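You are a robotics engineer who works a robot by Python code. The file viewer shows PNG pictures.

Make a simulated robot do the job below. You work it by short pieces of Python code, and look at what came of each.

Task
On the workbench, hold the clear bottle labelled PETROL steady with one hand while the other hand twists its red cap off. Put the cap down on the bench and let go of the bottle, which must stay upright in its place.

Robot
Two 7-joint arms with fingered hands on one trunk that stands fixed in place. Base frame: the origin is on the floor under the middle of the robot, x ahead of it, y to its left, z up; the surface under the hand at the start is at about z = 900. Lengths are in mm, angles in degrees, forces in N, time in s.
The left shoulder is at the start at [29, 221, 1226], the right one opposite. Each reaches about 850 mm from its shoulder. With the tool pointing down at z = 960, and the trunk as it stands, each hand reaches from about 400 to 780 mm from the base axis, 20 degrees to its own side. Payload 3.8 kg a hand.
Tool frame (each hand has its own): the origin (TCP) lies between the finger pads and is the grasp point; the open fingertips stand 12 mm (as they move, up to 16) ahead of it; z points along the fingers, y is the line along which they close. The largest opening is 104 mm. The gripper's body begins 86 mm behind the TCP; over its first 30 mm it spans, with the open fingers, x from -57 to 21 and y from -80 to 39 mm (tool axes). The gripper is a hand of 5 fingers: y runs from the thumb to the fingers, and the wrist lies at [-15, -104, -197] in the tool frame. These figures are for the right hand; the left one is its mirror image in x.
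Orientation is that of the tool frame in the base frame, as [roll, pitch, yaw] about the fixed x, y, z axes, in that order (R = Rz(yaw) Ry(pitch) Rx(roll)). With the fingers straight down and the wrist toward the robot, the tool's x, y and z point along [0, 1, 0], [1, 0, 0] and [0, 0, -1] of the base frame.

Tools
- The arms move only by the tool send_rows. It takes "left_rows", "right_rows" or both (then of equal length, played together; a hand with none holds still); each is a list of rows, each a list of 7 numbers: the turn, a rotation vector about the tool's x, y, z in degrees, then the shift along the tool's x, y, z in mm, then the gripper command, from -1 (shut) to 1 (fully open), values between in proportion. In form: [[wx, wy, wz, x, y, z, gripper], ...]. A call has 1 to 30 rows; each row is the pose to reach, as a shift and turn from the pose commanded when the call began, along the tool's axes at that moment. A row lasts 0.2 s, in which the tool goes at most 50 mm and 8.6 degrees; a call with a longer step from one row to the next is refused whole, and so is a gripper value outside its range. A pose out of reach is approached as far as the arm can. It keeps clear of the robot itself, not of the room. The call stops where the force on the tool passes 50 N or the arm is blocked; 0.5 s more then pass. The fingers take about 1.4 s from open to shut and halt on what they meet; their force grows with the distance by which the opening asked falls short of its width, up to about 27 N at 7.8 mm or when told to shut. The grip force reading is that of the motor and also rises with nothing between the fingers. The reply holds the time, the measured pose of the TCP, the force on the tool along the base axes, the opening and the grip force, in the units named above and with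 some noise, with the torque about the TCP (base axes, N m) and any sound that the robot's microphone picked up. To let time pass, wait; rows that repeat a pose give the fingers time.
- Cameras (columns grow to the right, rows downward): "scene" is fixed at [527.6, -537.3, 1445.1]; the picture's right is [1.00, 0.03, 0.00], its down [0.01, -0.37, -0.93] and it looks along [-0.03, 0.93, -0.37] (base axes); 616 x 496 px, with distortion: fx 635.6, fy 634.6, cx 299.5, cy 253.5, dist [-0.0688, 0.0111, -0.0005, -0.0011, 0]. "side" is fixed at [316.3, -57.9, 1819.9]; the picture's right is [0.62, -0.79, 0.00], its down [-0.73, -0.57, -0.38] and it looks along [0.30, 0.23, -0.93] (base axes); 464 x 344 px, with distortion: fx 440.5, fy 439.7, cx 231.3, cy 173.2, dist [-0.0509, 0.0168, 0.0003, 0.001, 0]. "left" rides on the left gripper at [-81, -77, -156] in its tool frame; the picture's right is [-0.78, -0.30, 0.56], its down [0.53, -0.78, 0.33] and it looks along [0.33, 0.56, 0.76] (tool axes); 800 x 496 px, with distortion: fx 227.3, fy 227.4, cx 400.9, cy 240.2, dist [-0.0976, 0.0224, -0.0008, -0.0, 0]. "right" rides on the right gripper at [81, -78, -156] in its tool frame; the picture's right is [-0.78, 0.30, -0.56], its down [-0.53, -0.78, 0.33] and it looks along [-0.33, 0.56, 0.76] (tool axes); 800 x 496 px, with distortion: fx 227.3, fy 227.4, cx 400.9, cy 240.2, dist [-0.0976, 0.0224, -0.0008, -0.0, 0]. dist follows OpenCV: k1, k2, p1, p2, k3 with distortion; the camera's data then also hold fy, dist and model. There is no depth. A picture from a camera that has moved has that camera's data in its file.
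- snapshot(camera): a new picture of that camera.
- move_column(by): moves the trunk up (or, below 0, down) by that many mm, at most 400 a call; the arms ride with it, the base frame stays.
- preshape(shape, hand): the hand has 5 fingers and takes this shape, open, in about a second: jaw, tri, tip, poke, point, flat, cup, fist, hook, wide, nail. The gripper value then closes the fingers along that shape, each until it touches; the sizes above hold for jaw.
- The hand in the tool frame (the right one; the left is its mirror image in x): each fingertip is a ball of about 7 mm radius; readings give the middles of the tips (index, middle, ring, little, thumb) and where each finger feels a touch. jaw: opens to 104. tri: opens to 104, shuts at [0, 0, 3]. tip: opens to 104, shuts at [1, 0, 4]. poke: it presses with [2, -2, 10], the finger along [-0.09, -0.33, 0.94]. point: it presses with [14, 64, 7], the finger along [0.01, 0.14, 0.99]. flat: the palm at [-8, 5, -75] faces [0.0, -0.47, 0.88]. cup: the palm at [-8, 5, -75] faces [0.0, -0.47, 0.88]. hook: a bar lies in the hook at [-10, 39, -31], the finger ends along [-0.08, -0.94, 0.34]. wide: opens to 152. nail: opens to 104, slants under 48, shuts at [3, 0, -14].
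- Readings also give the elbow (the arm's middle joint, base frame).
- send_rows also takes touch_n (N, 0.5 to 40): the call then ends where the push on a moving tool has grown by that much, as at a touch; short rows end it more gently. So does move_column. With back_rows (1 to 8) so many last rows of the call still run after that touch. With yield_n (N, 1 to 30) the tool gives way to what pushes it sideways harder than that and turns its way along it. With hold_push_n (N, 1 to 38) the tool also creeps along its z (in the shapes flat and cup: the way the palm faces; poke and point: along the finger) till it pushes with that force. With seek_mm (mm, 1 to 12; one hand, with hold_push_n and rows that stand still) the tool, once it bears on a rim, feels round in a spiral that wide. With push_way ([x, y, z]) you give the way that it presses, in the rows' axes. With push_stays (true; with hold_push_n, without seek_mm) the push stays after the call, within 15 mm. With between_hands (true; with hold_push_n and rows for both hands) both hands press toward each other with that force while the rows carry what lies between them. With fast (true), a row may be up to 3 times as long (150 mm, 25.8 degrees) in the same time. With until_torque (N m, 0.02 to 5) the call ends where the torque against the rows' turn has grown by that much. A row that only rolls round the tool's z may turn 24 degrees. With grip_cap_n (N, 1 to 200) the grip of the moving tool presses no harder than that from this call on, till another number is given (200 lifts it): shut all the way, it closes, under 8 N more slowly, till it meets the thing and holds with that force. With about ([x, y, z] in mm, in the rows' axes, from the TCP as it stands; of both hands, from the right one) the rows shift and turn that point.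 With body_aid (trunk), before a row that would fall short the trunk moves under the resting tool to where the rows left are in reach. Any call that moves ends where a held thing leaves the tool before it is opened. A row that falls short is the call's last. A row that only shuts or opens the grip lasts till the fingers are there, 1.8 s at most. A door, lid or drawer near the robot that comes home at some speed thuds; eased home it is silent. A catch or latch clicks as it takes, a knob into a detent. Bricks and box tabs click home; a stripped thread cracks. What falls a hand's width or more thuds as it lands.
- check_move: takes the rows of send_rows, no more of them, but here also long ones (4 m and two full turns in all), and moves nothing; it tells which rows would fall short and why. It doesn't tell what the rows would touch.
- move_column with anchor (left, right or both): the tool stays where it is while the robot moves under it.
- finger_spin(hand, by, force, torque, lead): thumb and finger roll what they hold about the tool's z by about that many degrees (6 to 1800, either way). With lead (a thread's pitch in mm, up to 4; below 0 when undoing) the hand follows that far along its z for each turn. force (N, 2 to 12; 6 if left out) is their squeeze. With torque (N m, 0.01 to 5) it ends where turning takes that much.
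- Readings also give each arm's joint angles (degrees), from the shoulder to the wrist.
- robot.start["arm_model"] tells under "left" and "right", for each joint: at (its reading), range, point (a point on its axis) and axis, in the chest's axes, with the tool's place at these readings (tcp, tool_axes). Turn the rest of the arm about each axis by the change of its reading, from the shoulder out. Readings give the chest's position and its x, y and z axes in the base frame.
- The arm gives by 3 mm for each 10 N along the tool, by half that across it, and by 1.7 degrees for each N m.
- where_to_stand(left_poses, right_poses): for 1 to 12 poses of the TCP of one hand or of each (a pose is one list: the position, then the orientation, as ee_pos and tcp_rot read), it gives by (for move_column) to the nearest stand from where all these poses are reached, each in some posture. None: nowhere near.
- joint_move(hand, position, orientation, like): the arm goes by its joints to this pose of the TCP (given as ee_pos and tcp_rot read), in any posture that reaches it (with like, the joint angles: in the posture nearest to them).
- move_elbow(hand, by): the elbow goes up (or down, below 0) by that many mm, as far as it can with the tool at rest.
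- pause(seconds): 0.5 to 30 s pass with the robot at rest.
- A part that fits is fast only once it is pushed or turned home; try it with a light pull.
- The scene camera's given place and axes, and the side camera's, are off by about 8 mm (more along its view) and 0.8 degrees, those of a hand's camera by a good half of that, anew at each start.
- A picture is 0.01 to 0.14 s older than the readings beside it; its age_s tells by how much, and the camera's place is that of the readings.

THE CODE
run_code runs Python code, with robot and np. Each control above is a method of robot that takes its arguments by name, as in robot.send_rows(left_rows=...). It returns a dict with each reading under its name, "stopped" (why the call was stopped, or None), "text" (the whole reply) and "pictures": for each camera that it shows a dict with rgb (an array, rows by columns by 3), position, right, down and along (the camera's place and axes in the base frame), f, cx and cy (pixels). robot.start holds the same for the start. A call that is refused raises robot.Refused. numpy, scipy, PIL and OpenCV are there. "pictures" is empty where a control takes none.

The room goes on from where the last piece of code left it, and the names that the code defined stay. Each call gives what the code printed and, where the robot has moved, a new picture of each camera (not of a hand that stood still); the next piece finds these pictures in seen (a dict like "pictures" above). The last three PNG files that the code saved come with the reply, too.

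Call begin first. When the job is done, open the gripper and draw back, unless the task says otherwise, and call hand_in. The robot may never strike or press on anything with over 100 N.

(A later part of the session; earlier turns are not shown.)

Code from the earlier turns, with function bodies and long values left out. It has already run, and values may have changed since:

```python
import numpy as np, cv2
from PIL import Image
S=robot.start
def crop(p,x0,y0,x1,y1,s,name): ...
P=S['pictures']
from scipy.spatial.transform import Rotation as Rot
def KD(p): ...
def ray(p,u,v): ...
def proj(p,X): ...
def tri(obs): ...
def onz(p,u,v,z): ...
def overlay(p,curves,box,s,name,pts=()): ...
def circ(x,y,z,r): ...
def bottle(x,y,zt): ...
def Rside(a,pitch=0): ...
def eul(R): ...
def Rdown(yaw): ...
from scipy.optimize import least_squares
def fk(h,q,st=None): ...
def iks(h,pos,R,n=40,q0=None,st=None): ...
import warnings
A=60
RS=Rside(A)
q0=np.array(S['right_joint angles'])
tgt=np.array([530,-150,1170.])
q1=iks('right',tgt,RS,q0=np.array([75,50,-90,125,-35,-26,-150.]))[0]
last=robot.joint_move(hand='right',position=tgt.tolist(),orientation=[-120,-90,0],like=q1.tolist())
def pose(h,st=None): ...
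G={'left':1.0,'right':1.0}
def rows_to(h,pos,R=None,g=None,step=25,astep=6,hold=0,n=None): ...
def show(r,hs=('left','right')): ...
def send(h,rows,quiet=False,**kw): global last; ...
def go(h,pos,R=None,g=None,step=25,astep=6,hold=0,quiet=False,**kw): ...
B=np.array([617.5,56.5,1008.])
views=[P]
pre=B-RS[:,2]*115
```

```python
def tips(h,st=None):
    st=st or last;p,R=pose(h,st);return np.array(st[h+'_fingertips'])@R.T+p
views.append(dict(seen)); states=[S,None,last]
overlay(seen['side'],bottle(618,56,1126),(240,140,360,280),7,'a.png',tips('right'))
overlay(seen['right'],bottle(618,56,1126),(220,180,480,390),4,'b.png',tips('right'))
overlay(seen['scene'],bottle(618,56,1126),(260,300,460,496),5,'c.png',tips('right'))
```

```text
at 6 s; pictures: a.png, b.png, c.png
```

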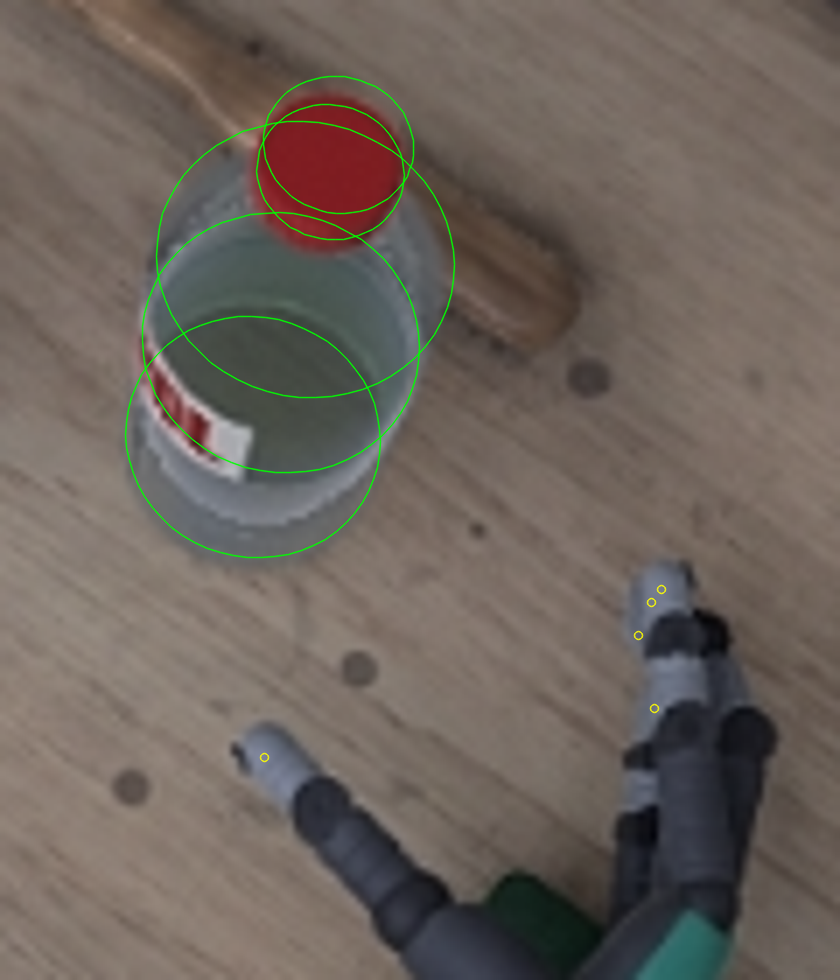

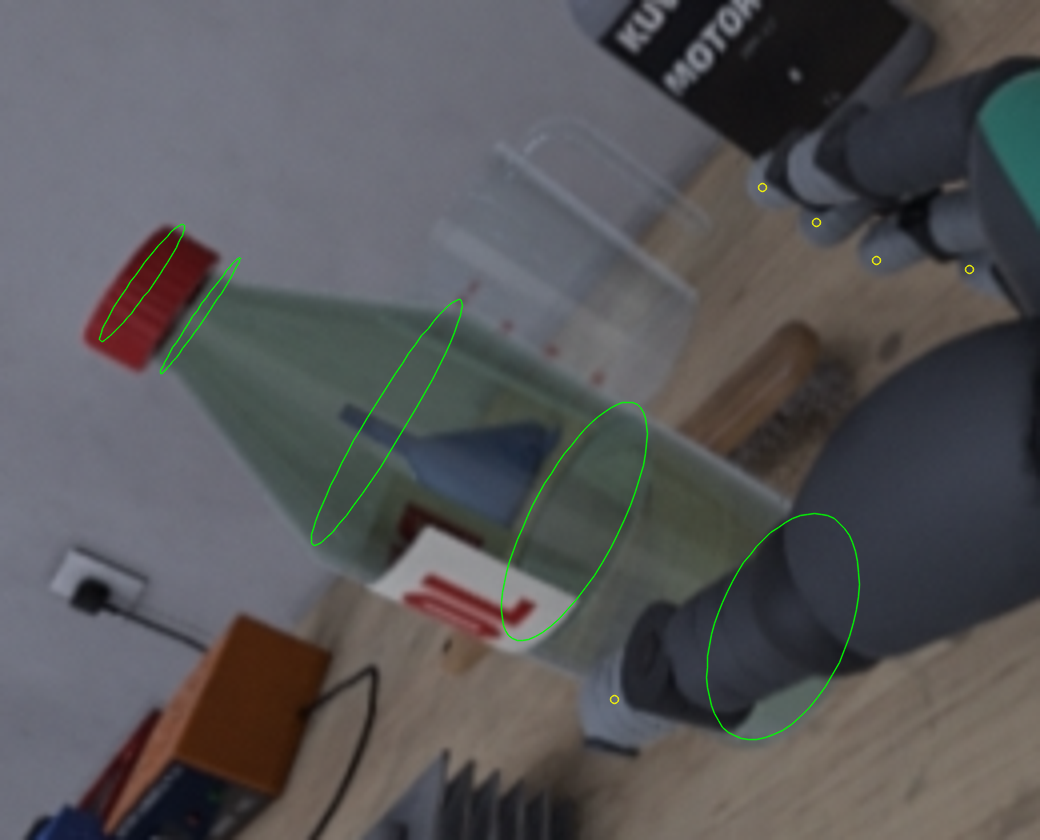

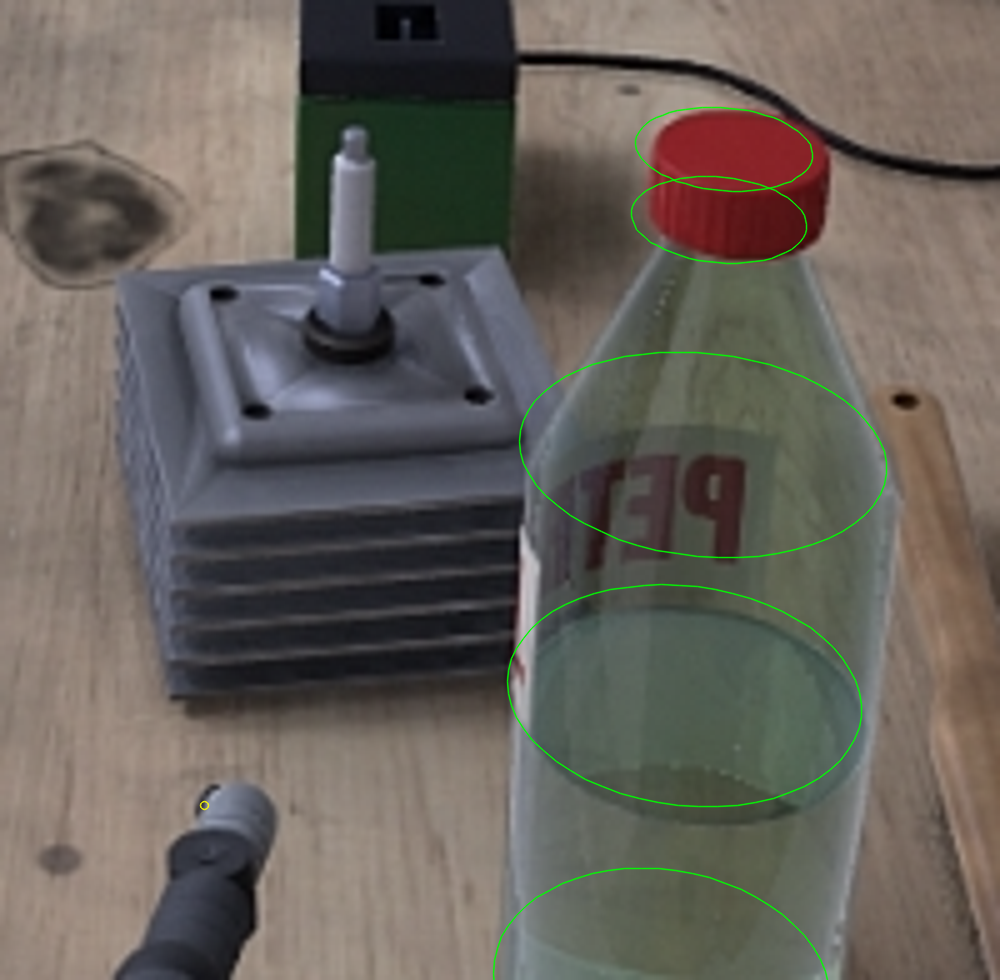

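```python
last=robot.preshape(shape='tip',hand='left');show(last,('left',))
last=robot.preshape(shape='tri',hand='left');show(last,('left',))
lv=[(P['left'],S)]
print(robot.check_move(left_rows=rows_to('left',[615,57,1215],Rdown(90)))['text'])
go('left',[580,160,1230],Rdown(90),hold=2,quiet=True)
r=robot.snapshot(camera='left');lv.append((r['pictures']['left'],last))
go('left',[615,57,1215],Rdown(90),hold=2)
r=robot.snapshot(camera='left');lv.append((r['pictures']['left'],last))
```

```text
t 7.4 stopped None
   left_ee_pos: [533.3, 296.7, 1265.9]
   left_tcp_rot: [180.0, 0.0, 90.0]
   left_wrist_force: [0.0, -0.3, -0.2]
   left_ft_torque: [0.01, -0.01, 0.0]
   left_opening: 97.5
   left_grasp_force: 0.0
   left_shape: tip
   left_fingertips: [[-0.1, 58.2, 2.2], [9.3, -3.6, -42.5], [24.7, -6.9, -52.5], [36.2, -8.5, -56.3], [0.9, -58.6, 2.3]]
   left_joint angles: [89.1, 51.7, -42.6, 92.3, 65.7, -102.5, 27.5]
   left_elbow: [224.2, 434.9, 1236.8]
t 8.4 stopped None
   left_ee_pos: [533.4, 296.6, 1265.8]
   left_tcp_rot: [180.0, 0.0, 90.0]
   left_wrist_force: [0.3, -0.3, 0.6]
   left_ft_torque: [0.02, 0.01, -0.02]
   left_opening: 101.5
   left_grasp_force: 0.1
   left_shape: tri
   left_fingertips: [[-8.3, 57.6, 2.5], [9.5, 53.5, 4.4], [24.9, -7.5, -55.0], [35.9, -7.5, -62.3], [-0.7, -60.2, 1.8]]
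   left_joint angles: [89.1, 51.7, -42.6, 92.2, 65.7, -102.5, 27.5]
   left_elbow: [224.2, 434.9, 1236.8]
every row is in reach
left fingertips at the last pose, as now bent (base frame): [[672.0, 50.0, 1213.0], [669.0, 67.0, 1211.0], [608.0, 83.0, 1271.0], [607.0, 94.0, 1278.0], [555.0, 58.0, 1214.0]]
t 12.0 stopped None
   left_ee_pos: [615.1, 57.3, 1215.2]
   left_tcp_rot: [180.0, 0.0, 90.0]
   left_wrist_force: [-0.4, -0.7, 0.4]
   left_mean force: [-0.03, -0.24, -0.02]
   left_ft_torque: [-0.04, 0.02, -0.03]
   left_opening: 103.3
   left_grasp_force: 0.1
   left_shape: tri
   left_fingertips: [[-8.3, 57.6, 2.5], [9.0, 59.0, 3.7], [24.9, -7.5, -55.0], [35.9, -7.5, -62.3], [-0.7, -60.2, 1.8]]
   left_joint angles: [93.4, 16.1, -56.5, 72.0, 49.6, -96.1, 42.8]
   left_elbow: [312.5, 277.4, 1244.4]
   left joints allow a turn about the tool's z of: [80.0, -60.0]
at 12 s; pictures: scene, left, side
```

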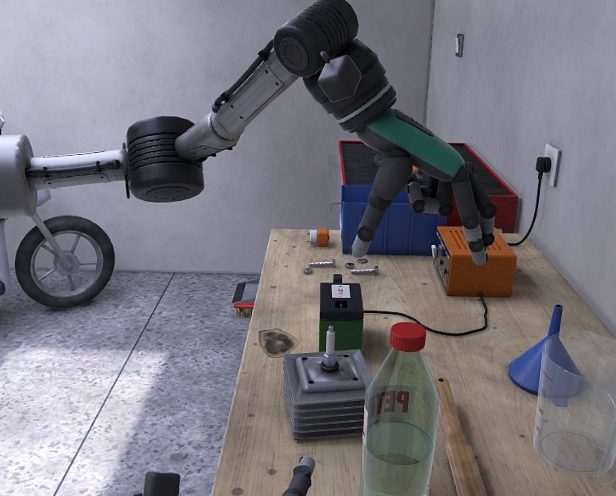

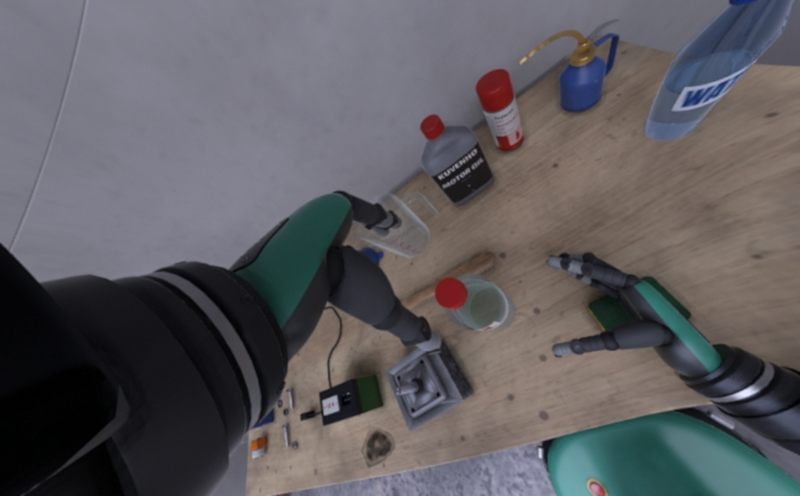

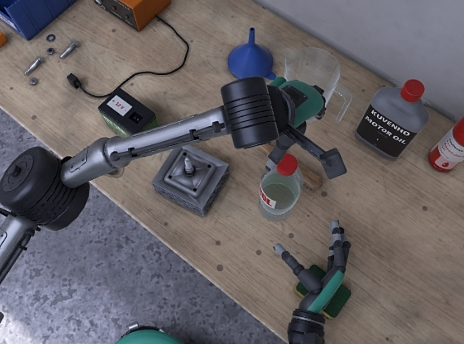

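```python
sv=[(seen['scene'],last)]
for yw,z in ((135,1175),(35,1175)):
    rw=rows_to('left',[615,57,z],Rdown(yw),hold=2,astep=7)
    print(robot.check_move(left_rows=rw)['text'])
    send('left',rw)
    r=robot.snapshot(camera='left');lv.append((r['pictures']['left'],last))
    r=robot.snapshot(camera='scene');sv.append((r['pictures']['scene'],last))
Image.fromarray(lv[-2][0]['rgb']).save('a.png')
Image.fromarray(sv[-2][0]['rgb']).save('b.png')
```

```text
every row is in reach
left fingertips at the last pose, as now bent (base frame): [[660.0, 91.0, 1173.0], [650.0, 104.0, 1172.0], [592.0, 69.0, 1231.0], [583.0, 76.0, 1238.0], [572.0, 14.0, 1174.0]]
t 14.1 stopped None
   left_ee_pos: [613.7, 56.2, 1176.4]
   left_tcp_rot: [-179.8, 0.0, 135.2]
   left_wrist_force: [0.3, -0.8, -0.2]
   left_mean force: [-0.16, -0.31, -0.1]
   left_ft_torque: [0.03, 0.0, -0.02]
   left_opening: 103.3
   left_grasp_force: 0.1
   left_shape: tri
   left_fingertips: [[-8.3, 57.6, 2.5], [9.0, 59.0, 3.7], [24.9, -7.5, -55.0], [35.9, -7.5, -62.3], [-0.7, -60.2, 1.8]]
   left_joint angles: [101.8, 6.3, -75.8, 58.2, 50.3, -108.4, 85.9]
   left_elbow: [319.5, 224.7, 1279.6]
   left joints allow a turn about the tool's z of: [130.0, -30.0]
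every row is in reach
left fingertips at the last pose, as now bent (base frame): [[642.0, 5.0, 1172.0], [657.0, 13.0, 1171.0], [632.0, 77.0, 1230.0], [640.0, 84.0, 1237.0], [581.0, 106.0, 1173.0]]
t 17.6 stopped None
   left_ee_pos: [616.9, 56.0, 1175.2]
   left_tcp_rot: [-179.9, -0.3, 34.6]
   left_wrist_force: [-0.1, -0.1, -0.9]
   left_mean force: [-0.11, -0.37, -0.23]
   left_ft_torque: [0.01, -0.01, 0.0]
   left_opening: 103.3
   left_grasp_force: 0.0
   left_shape: tri
   left_fingertips: [[-8.3, 57.6, 2.5], [9.0, 59.0, 3.7], [24.9, -7.5, -55.0], [35.9, -7.5, -62.3], [-0.7, -60.2, 1.8]]
   left_joint angles: [91.9, 21.4, -59.0, 61.8, 84.4, -80.3, -17.6]
   left_elbow: [308.1, 305.5, 1235.7]
   left joints allow a turn about the tool's z of: [30.0, -130.0]
at 18 s; pictures: scene, left, side, a.png, b.png
```

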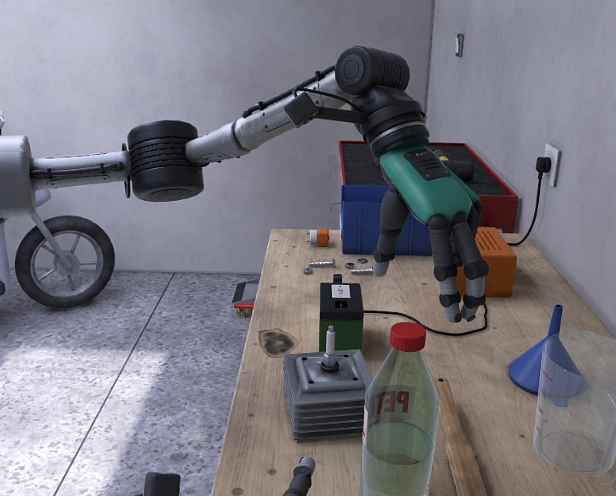

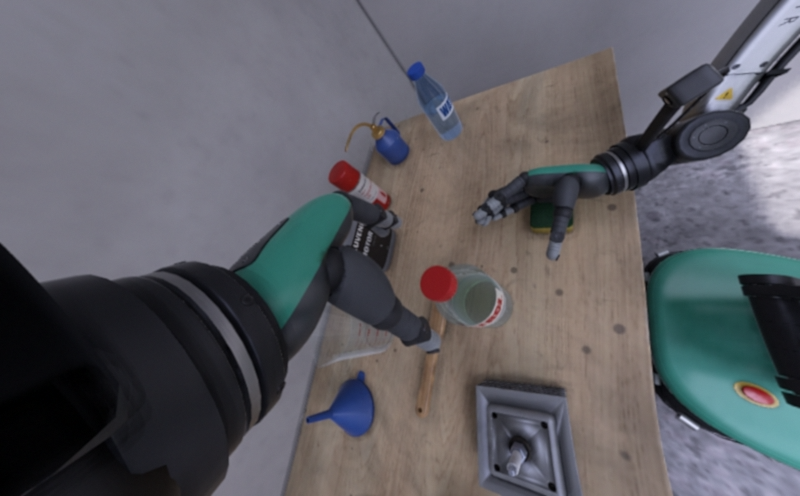

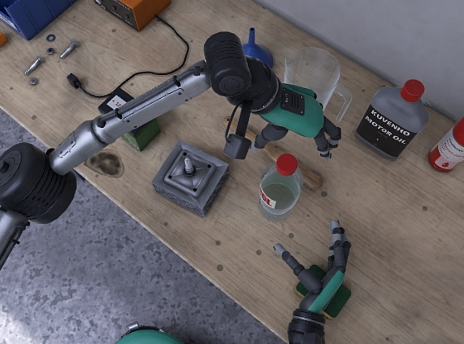

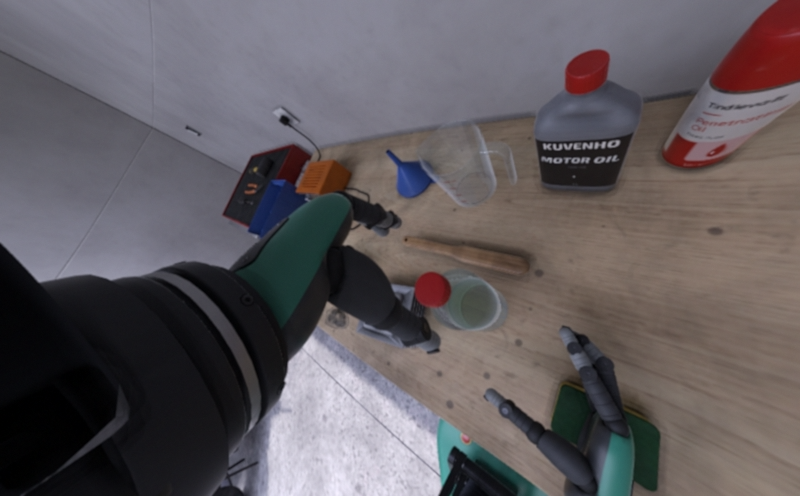

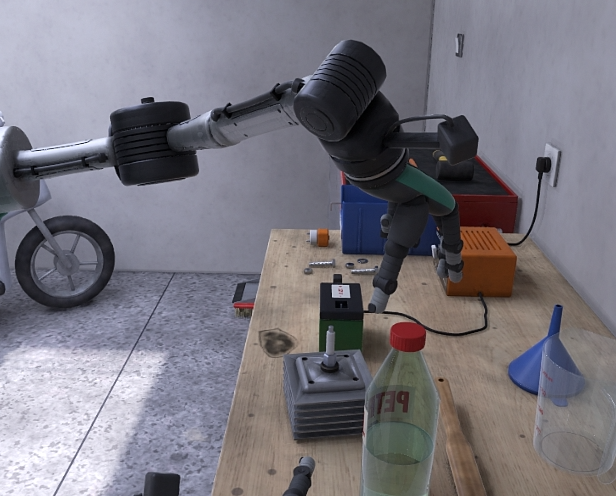

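```python
from scipy import ndimage as ndi
def capcontour(p,X):
    uv=proj(p,X)[0];s=6;h=34
    x0,y0=int(uv[0])-h,int(uv[1])-h
    im=cv2.resize(p['rgb'][y0:y0+2*h,x0:x0+2*h].astype(np.float32),None,fx=s,fy=s,interpolation=cv2.INTER_CUBIC)
    red=im[...,0]-(im[...,1]+im[...,2])/2
    c=h*s
    inn=np.median(red[c-12:c+12,c-12:c+12])
    m=red>(inn+12)/2
    lab,n=ndi.label(m);m=ndi.binary_fill_holes(lab==lab[c,c])
    yy,xx=np.nonzero(m)
    return np.stack([(xx+.5)/s-.5+x0,(yy+.5)/s-.5+y0],1)
dirs=np.stack([np.cos(np.arange(16)*np.pi/8),np.sin(np.arange(16)*np.pi/8)],1)
def adj(p,e):
    Rc=np.stack([p['right'],p['down'],p['along']],1)
    Rn=Rc@Rot.from_rotvec(np.radians(e[3:])).as_matrix()
    q=dict(p);q['position']=p['position']+Rc@e[:3];q['right'],q['down'],q['along']=Rn.T;return q
V=[('left',p) for p,_ in lv]+[('right',v['right']) for v in views]+[('scene',P['scene']),('side',P['side'])]
X0=[616,57,1122]
sup=[(capcontour(p,X0)@dirs.T).max(0) for n,p in V]
names=['left','right','scene','side']
def res(x):
    r=[];E={n:x[5+6*i:11+6*i] for i,n in enumerate(names)}
    pts=np.vstack([circ(x[0],x[1],x[2],x[3]),circ(x[0],x[1],x[2]-x[4],x[3])])
    for (n,p),s in zip(V,sup):
        r.append(((proj(adj(p,E[n]),pts)@dirs.T).max(0)-s)/1.0)
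    for n in names:
        k=1 if n in('scene','side') else .55
        r.append(E[n]/(np.array([5,5,7,.5,.5,.5])*k))
    return np.concatenate(r)
sol=least_squares(res,np.r_[616,57,1128,18.5,16,np.zeros(24)])
x=sol.x;print(x[:5]);print(x[5:].reshape(4,6))
print(np.sqrt(np.diag(np.linalg.inv(sol.jac.T@sol.jac)))[:5])
print([round(float(np.sqrt((sol.fun[16*i:16*i+16]**2).mean())),2) for i in range(len(V))])
E={n:x[5+6*i:11+6*i] for i,n in enumerate(names)}
```

```text
[ 609.9   53.4 1125.7   17.6   13.4]
[[-2.1  7.  -8.2 -0.   0.2  0.1]
 [-2.4 -1.1  5.  -0.6  0.1 -0.4]
 [-3.5  0.1  9.1 -0.1 -0.5  0.1]
 [-0.   1.1  0.9 -0.1 -0.   0. ]]
[0.3 0.3 0.9 0.2 0.6]
[0.49, 0.79, 0.32, 0.51, 0.52, 0.58, 0.43, 0.84, 0.55, 0.18]
at 18 s; pictures: none, as the robot has not moved
```

```python
kn0={'k1':[703,-15,898],'k2':[581,-13,898]}
for n,(u,v) in dict(k3=(220,267),k4=(258.3,252),k5=(217.5,242.5),k6=(307.7,215.3)).items():
    kn0[n]=onz(P['side'],u,v,898)
print(kn0)
tiles=[]
KO={}
for k,X in kn0.items():
    row=[]
    for i,(n,p) in enumerate(V):
        uv=proj(p,X)[0];h=12;x0,y0=int(round(uv[0]))-h,int(round(uv[1]))-h
        t=np.zeros((120,120,3),np.uint8)
        if x0>=0 and y0>=0 and x0+2*h<=p['rgb'].shape[1] and y0+2*h<=p['rgb'].shape[0] and (np.array(X)-p['position'])@p['along']>50:
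            c=p['rgb'][y0:y0+2*h,x0:x0+2*h];g=c.astype(float).mean(2)
            d=ndi.gaussian_filter(g,5)-ndi.gaussian_filter(g,1.3)
            w=d[5:-5,5:-5];iy,ix=np.unravel_index(w.argmax(),w.shape);iy+=5;ix+=5
            m=np.clip(d-0.4*d[iy,ix],0,None);lab,_=ndi.label(m>0);m=m*(lab==lab[iy,ix])
            cy,cx=ndi.center_of_mass(m);KO[k,i]=(x0+cx,y0+cy)
            t=cv2.resize(c,(120,120),interpolation=cv2.INTER_CUBIC)
            if np.isfinite(cx): cv2.circle(t,(int((cx+.5)*5),int((cy+.5)*5)),2,(0,255,0),-1)
        row.append(t)
    tiles.append(np.hstack(row))
Image.fromarray(np.vstack(tiles)).save('a.png')
```

```text
{'k1': [703, -15, 898], 'k2': [581, -13, 898], 'k3': array([430.8,  62.4, 898. ]), 'k4': array([505.4,  18.7, 898. ]), 'k5': array([468. ,  99.1, 898. ]), 'k6': array([636.5, -17.3, 898. ])}
at 18 s; pictures: a.png
```

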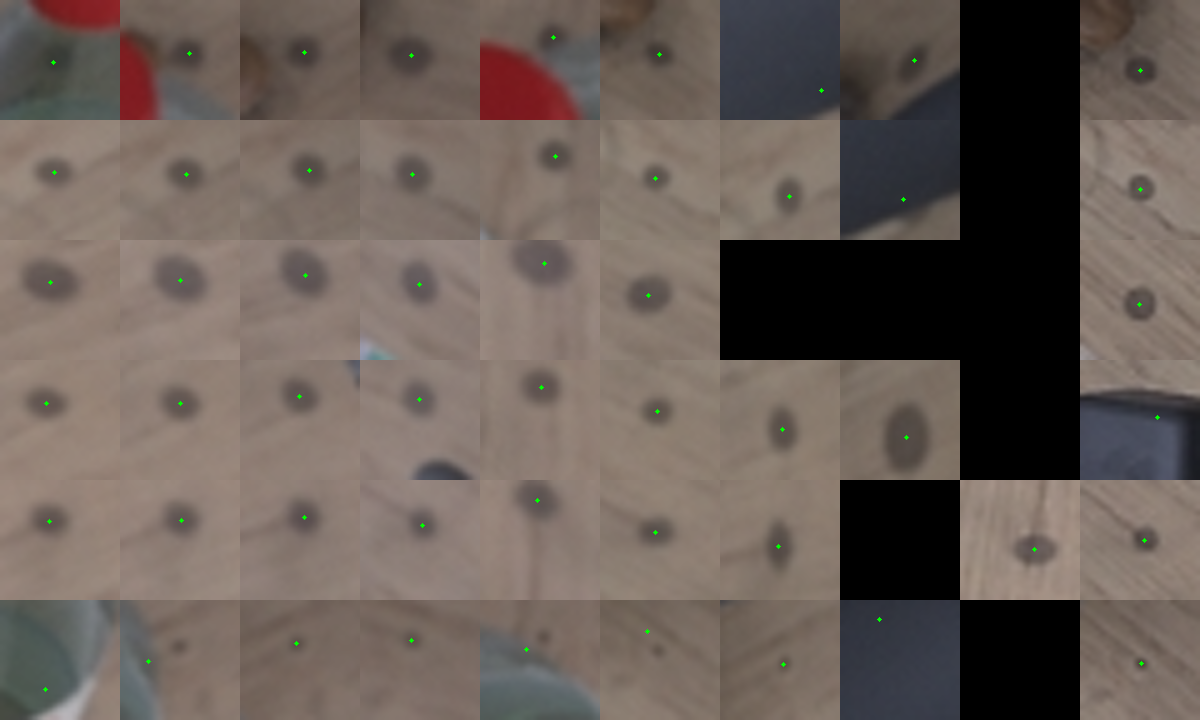

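```python
for p,st in lv:
    t,R=pose('left',st);print(p['age_s'],R.T@(p['position']-t),(R.T@p['along']*100),R.T@p['right']*100)
r=robot.snapshot(camera='left');pn=r['pictures']['left'];print(r['text'])
for p in (lv[-1][0],seen['left'],pn):
    print(p['position'],p['along']*100,capcontour(p,X0).mean(0),proj(p,X0))
bad=[('k1',0),('k1',6),('k1',4),('k2',7),('k3',4),('k4',9),('k6',0),('k6',1),('k6',4),('k6',5),('k6',7)]
KG={k:v for k,v in KO.items() if k not in bad}
kn=list(kn0)
def res2(x,skip=()):
    r=[];E={n:x[5+6*i:11+6*i] for i,n in enumerate(names)}
    pts=np.vstack([circ(x[0],x[1],x[2],x[3]),circ(x[0],x[1],x[2]-x[4],x[3])])
    PA=[adj(p,E[n]) for n,p in V]
    for i,((n,p),s) in enumerate(zip(V,sup)):
        r.append(((proj(PA[i],pts)@dirs.T).max(0)+x[42+names.index(n)]-s)/1.5*(i not in skip))
    for (k,i),uv in KG.items():
        j=kn.index(k);r.append((proj(PA[i],[x[30+2*j],x[31+2*j],x[29]])[0]-uv)/0.5*(i not in skip))
    for n in names:
        k=1 if n in('scene','side') else .55
        r.append(E[n]/(np.array([5,5,7,.5,.5,.5])*k))
    r.append(x[42:46]/0.5)
    return np.concatenate(r)
for skip in ((),(4,)):
    sol=least_squares(res2,np.r_[616,57,1128,18.5,16,np.zeros(24),898,np.ravel([kn0[k][:2] for k in kn]),np.zeros(4)],args=(skip,))
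    x=sol.x;print(x[:5],x[29],x[42:],sol.cost);print(x[5:29].reshape(4,6))
    print([round(float(np.sqrt((sol.fun[16*i:16*i+16]**2).mean())),2) for i in range(len(V))])
    print(sol.fun[160:160+2*len(KG)]*.5)
```

```text
0.027 [ -81.8  -76.5 -156.4] [33.4 55.5 76.2] [-77.6 -29.6  55.6]
0.041 [ -83.9  -79.  -155.6] [33.4 55.5 76.2] [-77.7 -29.6  55.6]
0.039 [ -83.   -76.6 -155.4] [33.4 55.4 76.2] [-77.6 -29.7  55.6]
0.045 [ -84.4  -78.3 -156.2] [33.5 55.6 76.1] [-77.6 -29.5  55.7]
0.022 [ -82.3  -76.1 -155.6] [33.4 55.6 76.1] [-77.7 -29.5  55.6]
taken
[ 505.4   71.2 1330.5] [ 59.3 -26.4 -76.1] [438.  283.5] [[430.9 294.8]]
[ 505.4   71.2 1330.5] [ 59.3 -26.4 -76.1] [438.1 283.5] [[430.9 294.8]]
[ 505.4   71.2 1330.5] [ 59.3 -26.4 -76.1] [438.  283.5] [[430.9 294.8]]
[ 610.    53.8 1125.3   17.4   13.8] 898.422697254835 [ 0.1 -0.2  0.2  0.1] 39.75436396429721
[[-1.9  8.2 -7.6  0.2  0.2  0.1]
 [-0.5 -0.1  4.2 -0.6 -0.1 -0.4]
 [-6.2  2.8 14.2 -0.  -0.2 -0.5]
 [ 0.7  2.9  0.3  0.  -0.1 -0.1]]
[0.28, 0.48, 0.3, 0.39, 0.5, 0.37, 0.41, 0.62, 0.3, 0.18]
[-0.5 -0.1  0.1 -0.   0.1 -0.1  0.2  0.5  0.3  0.4  0.1 -0.2  0.5  0.1 -0.5 -0.4  0.1  0.1 -0.   0.   0.1  0.3  0.1  0.3 -0.1 -0.1 -0.  -0.1  0.5 -0.  -0.7
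 -0.6 -0.   0.1 -0.2  0.1 -0.1  0.3 -0.   0.1  0.5  0.1 -0.6 -0.6  0.1  0.1 -0.1  0.1 -0.2  0.2 -0.   0.3 -0.2 -0.3  0.2  0.2  0.6  0.  -0.5 -0.4  0.1  0.3
 -0.2  0.  -0.   0.1  0.   0.3 -0.2  0.   0.3 -0.1 -0.   0.   0.   0.1  0.  -0.1  0.2 -0.  -0.1 -0.1]
[ 610.6   54.7 1125.6   17.4   13.8] 898.8468932153194 [ 0.1 -0.1  0.2  0.1] 34.059666055394935
[[-3.2  6.9 -6.4  0.1  0.3  0.2]
 [-1.   0.2  4.2 -0.5 -0.1 -0.4]
 [-5.9  2.4 14.  -0.  -0.2 -0.5]
 [ 0.5  1.8  0.3 -0.  -0.1 -0.1]]
[0.32, 0.45, 0.52, 0.41, 0.0, 0.31, 0.38, 0.5, 0.3, 0.14]
[-0.5 -0.2  0.1  0.1  0.2 -0.2  0.2  0.5  0.1  0.5  0.1 -0.1  0.5  0.  -0.5 -0.3  0.1  0.3  0.1 -0.1  0.   0.   0.1  0.2 -0.1 -0.  -0.1 -0.1  0.5 -0.  -0.7
 -0.5  0.   0.2 -0.1  0.  -0.1  0.3 -0.   0.1  0.4  0.1 -0.6 -0.5  0.1  0.3 -0.   0.   0.   0.  -0.   0.3 -0.1 -0.2 -0.   0.1  0.5  0.  -0.5 -0.4  0.1  0.4
 -0.1 -0.1  0.   0.  -0.   0.3 -0.1  0.   0.3 -0.1  0.   0.   0.   0.2  0.1 -0.2  0.2  0.  -0.1 -0. ]
at 18 s; pictures: none, as the robot has not moved
```

```python
sol=least_squares(res2,sol.x);x=sol.x
E={n:x[5+6*i:11+6*i] for i,n in enumerate(names)}
last=robot.pause(seconds=0.5);show(last)
def snap(c): return adj(robot.snapshot(camera=c)['pictures'][c],E[c])
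def bottle(x,y,zt): return [circ(x,y,zt,17.5),circ(x,y,zt-14,17.5),circ(x,y,zt-76,38.5),circ(x,y,zt-140,38.5),circ(x,y,899,38.5)]
TT=np.vstack([tips('left'),tips('right')])
overlay(snap('scene'),bottle(610,54,1125.5),(280,230,510,496),4,'a.png',TT)
overlay(snap('left'),bottle(610,54,1125.5),(350,180,600,370),4,'b.png',TT)
overlay(snap('right'),bottle(610,54,1125.5),(120,150,480,400),3,'c.png',TT)
```

```text
t 18.1 stopped None
   left_ee_pos: [616.8, 56.0, 1175.2]
   left_tcp_rot: [180.0, -0.1, 34.9]
   left_wrist_force: [0.6, -0.3, 0.0]
   left_mean force: [0.05, 0.17, -0.02]
   left_ft_torque: [0.0, -0.02, 0.04]
   left_opening: 103.3
   left_grasp_force: 0.1
   left_shape: tri
   left_fingertips: [[-8.3, 57.6, 2.5], [9.0, 59.0, 3.7], [24.9, -7.5, -55.0], [35.9, -7.5, -62.3], [-0.7, -60.2, 1.8]]
   left_joint angles: [91.9, 21.4, -59.1, 61.9, 84.4, -80.3, -17.5]
   left_elbow: [308.1, 305.5, 1235.7]
   right_ee_pos: [561.2, -44.4, 1008.4]
   right_tcp_rot: [-134.7, -89.9, 14.6]
   right_wrist_force: [-0.1, -0.4, 0.3]
   right_mean force: [-0.27, 0.37, -0.38]
   right_ft_torque: [-0.01, -0.01, -0.02]
   right_opening: 104.0
   right_grasp_force: 0.1
   right_shape: jaw
   right_fingertips: [[6.8, 58.1, 3.2], [-10.8, 59.7, 3.8], [-28.4, 57.8, -0.3], [-42.6, 56.9, -18.9], [-0.1, -58.9, 1.9]]
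   right_joint angles: [71.1, 47.9, -104.3, 106.2, -48.9, -48.1, -146.5]
   right_elbow: [227.7, -419.2, 1140.1]
at 18 s; pictures: scene, side, a.png, b.png, c.png
```

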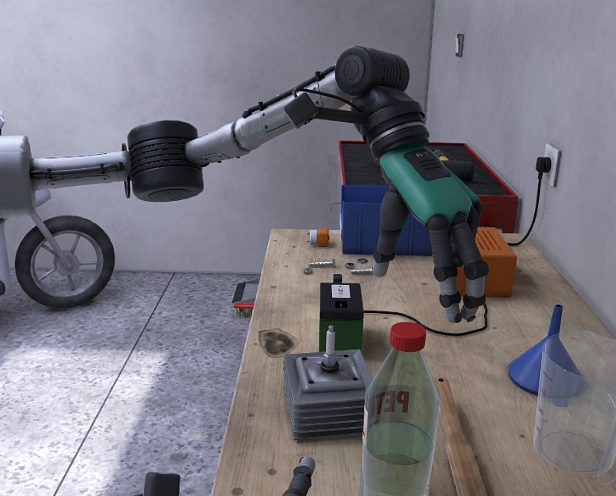

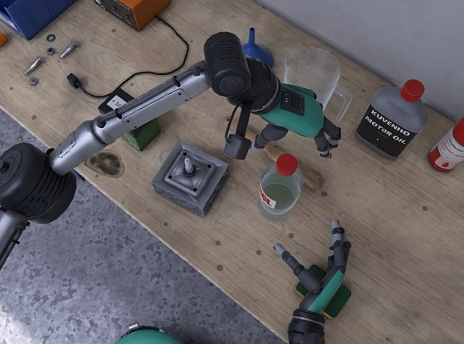

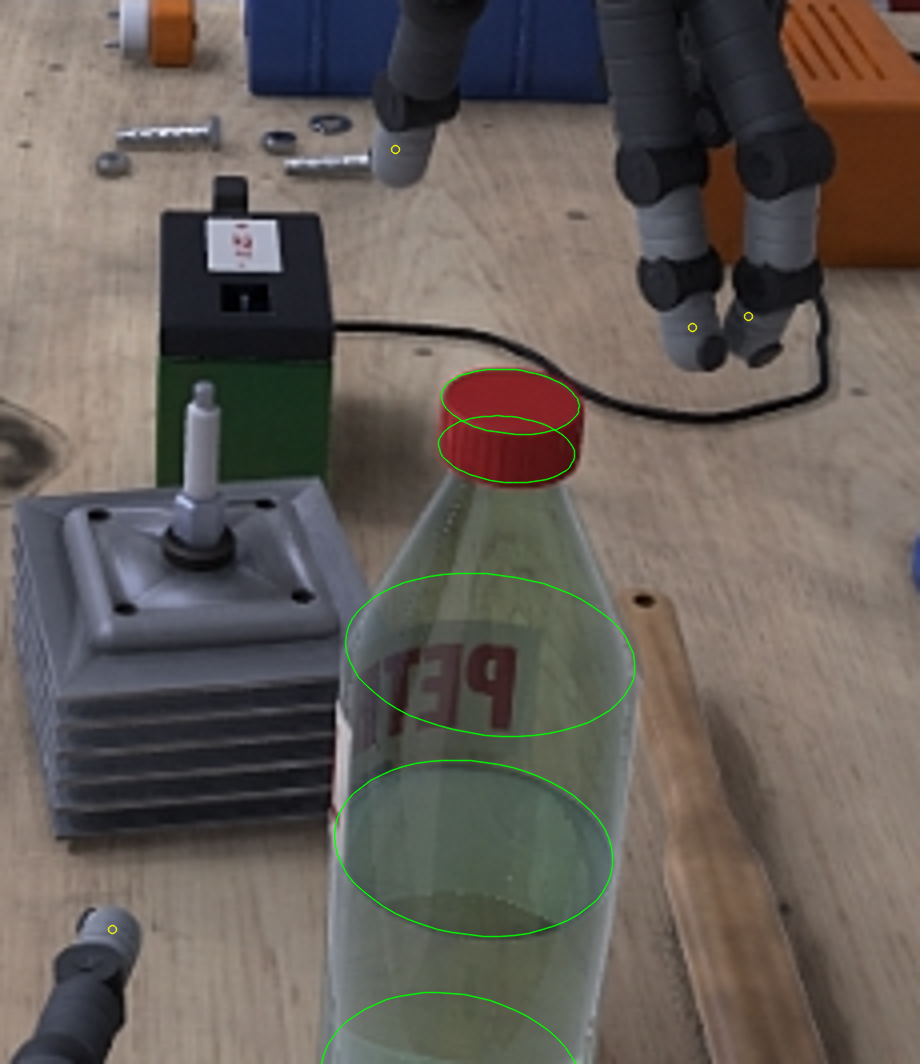

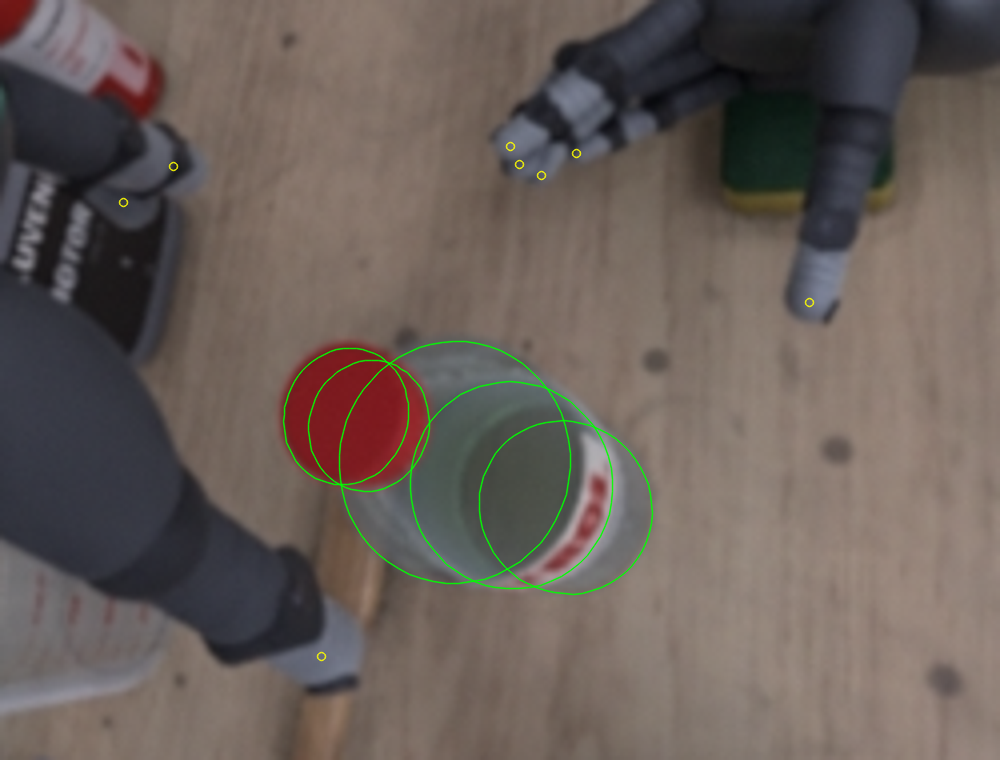

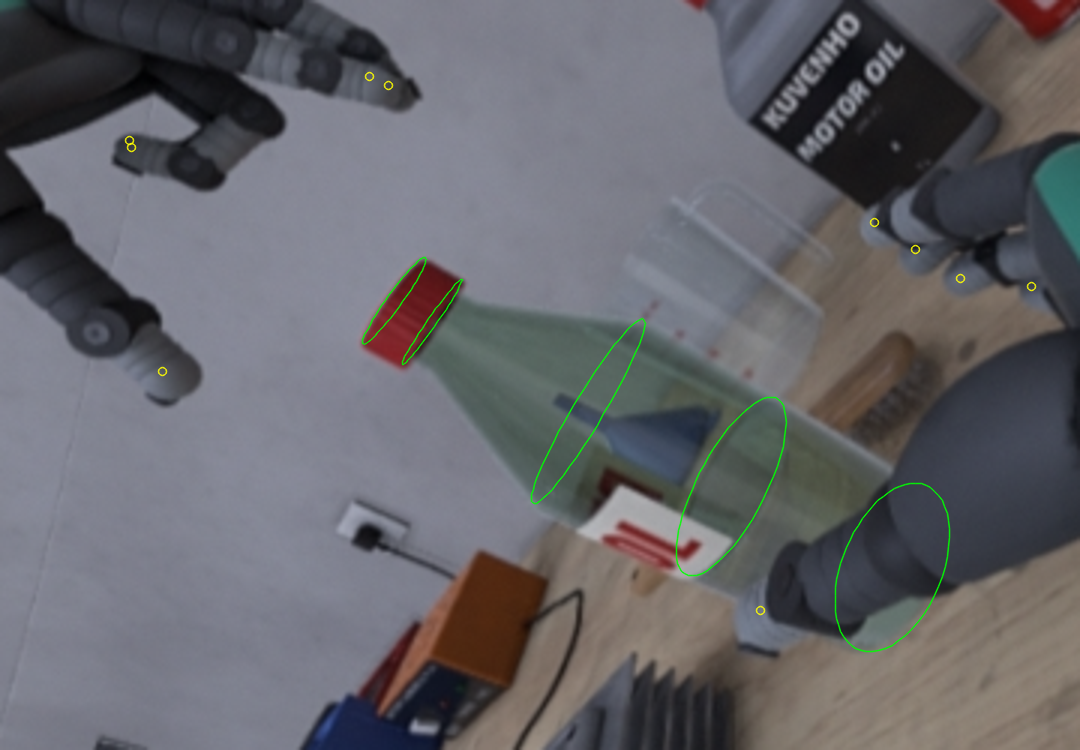

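```python
B=np.array([610.3,54,1008.])
go('right',B-RS[:,2]*60,RS,step=12,hold=1,quiet=True)
go('right',B+RS[:,2]*3,RS,step=6,hold=2,touch_n=2.5)
overlay(snap('side'),bottle(610,54,1125.5),(230,140,350,260),8,'a.png',tips('right'))
overlay(snap('left'),bottle(610,54,1125.5),(400,210,560,370),6,'b.png',tips('right'))
```

```text
t 22.7 stopped None
   right_ee_pos: [610.6, 57.3, 1007.8]
   right_tcp_rot: [-176.6, -89.9, 56.5]
   right_wrist_force: [0.1, 0.2, -0.4]
   right_mean force: [0.53, -0.05, -0.05]
   right_ft_torque: [-0.01, 0.03, 0.0]
   right_opening: 104.0
   right_grasp_force: 0.0
   right_shape: jaw
   right_fingertips: [[6.8, 58.1, 3.2], [-10.8, 59.7, 3.8], [-28.4, 57.8, -0.3], [-42.6, 56.9, -18.9], [-0.1, -58.9, 1.9]]
   right_joint angles: [70.8, 27.5, -100.8, 88.7, -40.9, -48.0, -151.6]
   right_elbow: [275.2, -331.4, 1118.0]
   right joints allow a turn about the tool's z of: [70.0, -110.0]
at 23 s; pictures: scene, right, side, a.png, b.png
```

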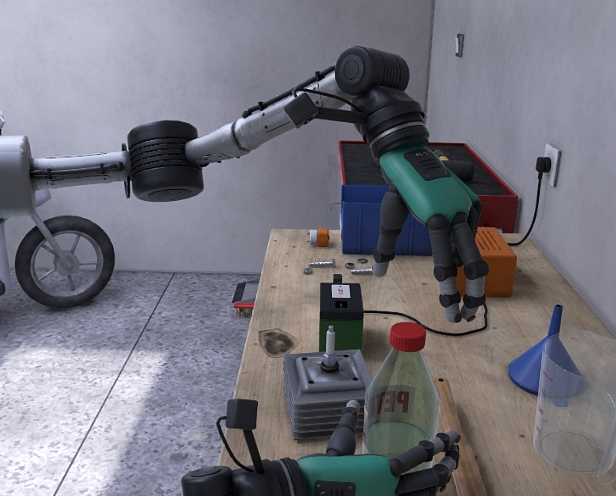

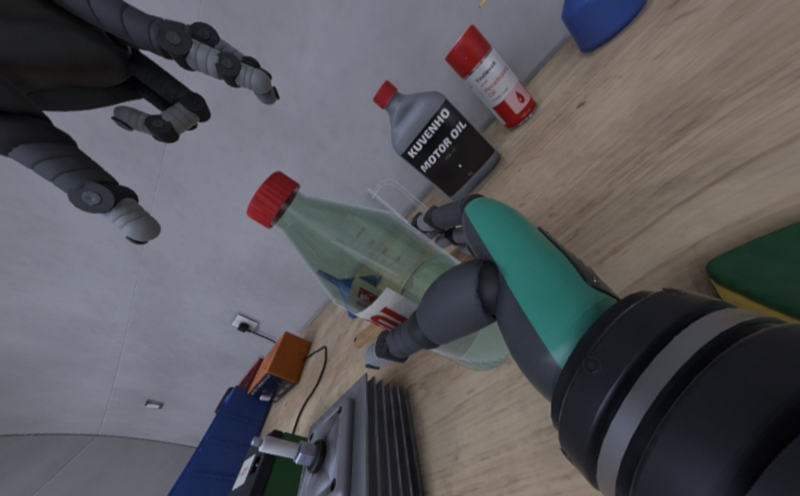

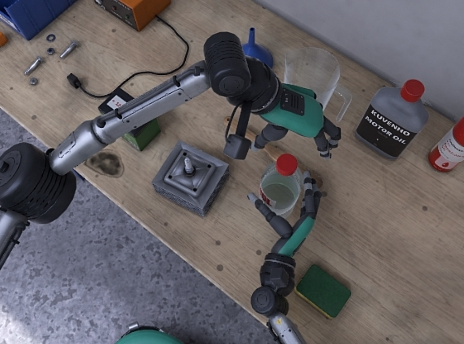

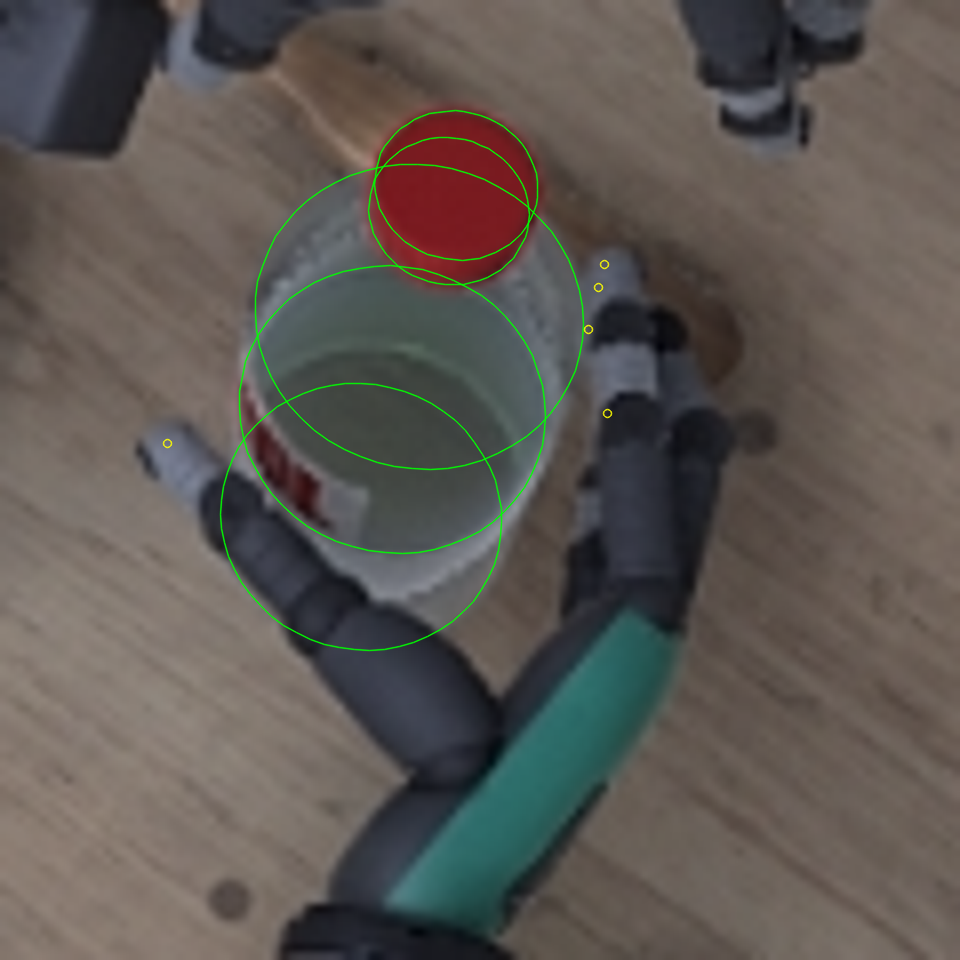

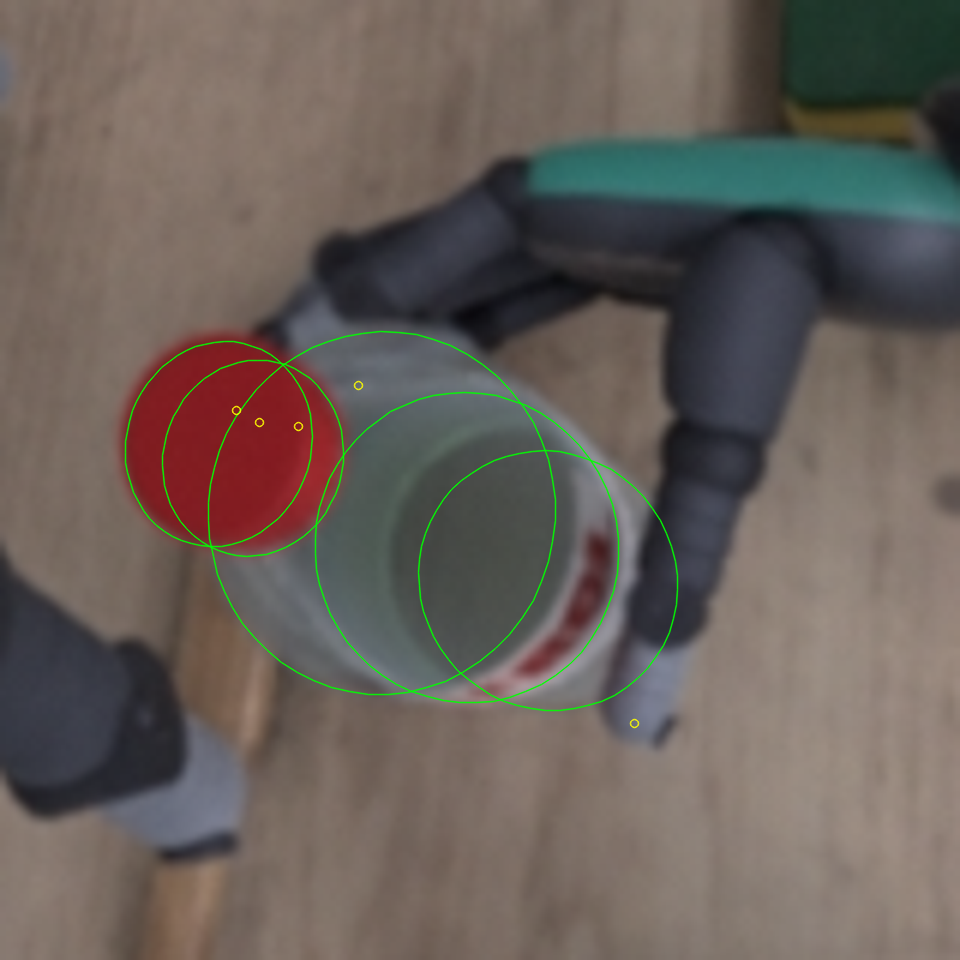

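```python
def grip(h,g,n=2,**kw): return send(h,[[0,0,0,0,0,0,g]]*n,**kw)
grip('right',0.72,3,grip_cap_n=4)
grip('right',-1,6,grip_cap_n=4)
overlay(snap('side'),bottle(610,54,1125.5),(230,140,350,260),8,'a.png',tips('right'))
overlay(snap('scene'),bottle(610,54,1125.5),(300,300,500,496),5,'b.png',tips('right'))
```

```text
t 24.1 stopped None
   right_ee_pos: [610.5, 57.4, 1007.7]
   right_tcp_rot: [-176.6, -89.9, 56.5]
   right_wrist_force: [-0.1, 0.3, 0.3]
   right_mean force: [0.35, -0.09, 0.24]
   right_ft_torque: [-0.02, 0.02, 0.02]
   right_opening: 88.8
   right_grasp_force: 0.0
   right_shape: jaw
   right_fingertips: [[6.2, 52.0, 3.9], [-11.1, 52.1, 3.7], [-26.4, 52.4, -0.4], [-41.9, 52.3, -16.4], [0.0, -53.1, 3.1]]
   right_joint angles: [70.8, 27.5, -100.8, 88.8, -40.9, -48.0, -151.6]
   right_elbow: [275.2, -331.4, 1118.0]
   right joints allow a turn about the tool's z of: [70.0, -110.0]
t 25.9 stopped None
   right_ee_pos: [610.3, 57.4, 1007.7]
   right_tcp_rot: [-177.4, -89.8, 57.3]
   right_wrist_force: [-0.8, -0.5, 0.2]
   right_mean force: [0.36, -0.34, -0.35]
   right_ft_torque: [-0.02, -0.05, 0.03]
   right_opening: 72.6
   right_grasp_force: 3.7
   right_shape: jaw
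   right_fingertips: [[6.3, 42.6, 3.3], [-11.0, 43.4, 4.0], [-27.5, 43.8, 0.0], [-42.6, 41.8, -12.7], [0.1, -45.9, 3.7]]
   right_touch: [[6.3, 36.8, 2.5], [-11.8, 36.9, 3.5], [-28.1, 36.7, -1.4], [-43.3, 32.7, -17.8], [0.1, -40.9, 4.0]]
   right_joint angles: [70.9, 27.5, -100.8, 88.8, -40.9, -47.9, -151.6]
   right_elbow: [275.2, -331.4, 1118.0]
   right joints allow a turn about the tool's z of: [70.0, -110.0]
at 26 s; pictures: scene, right, side, a.png, b.png
```

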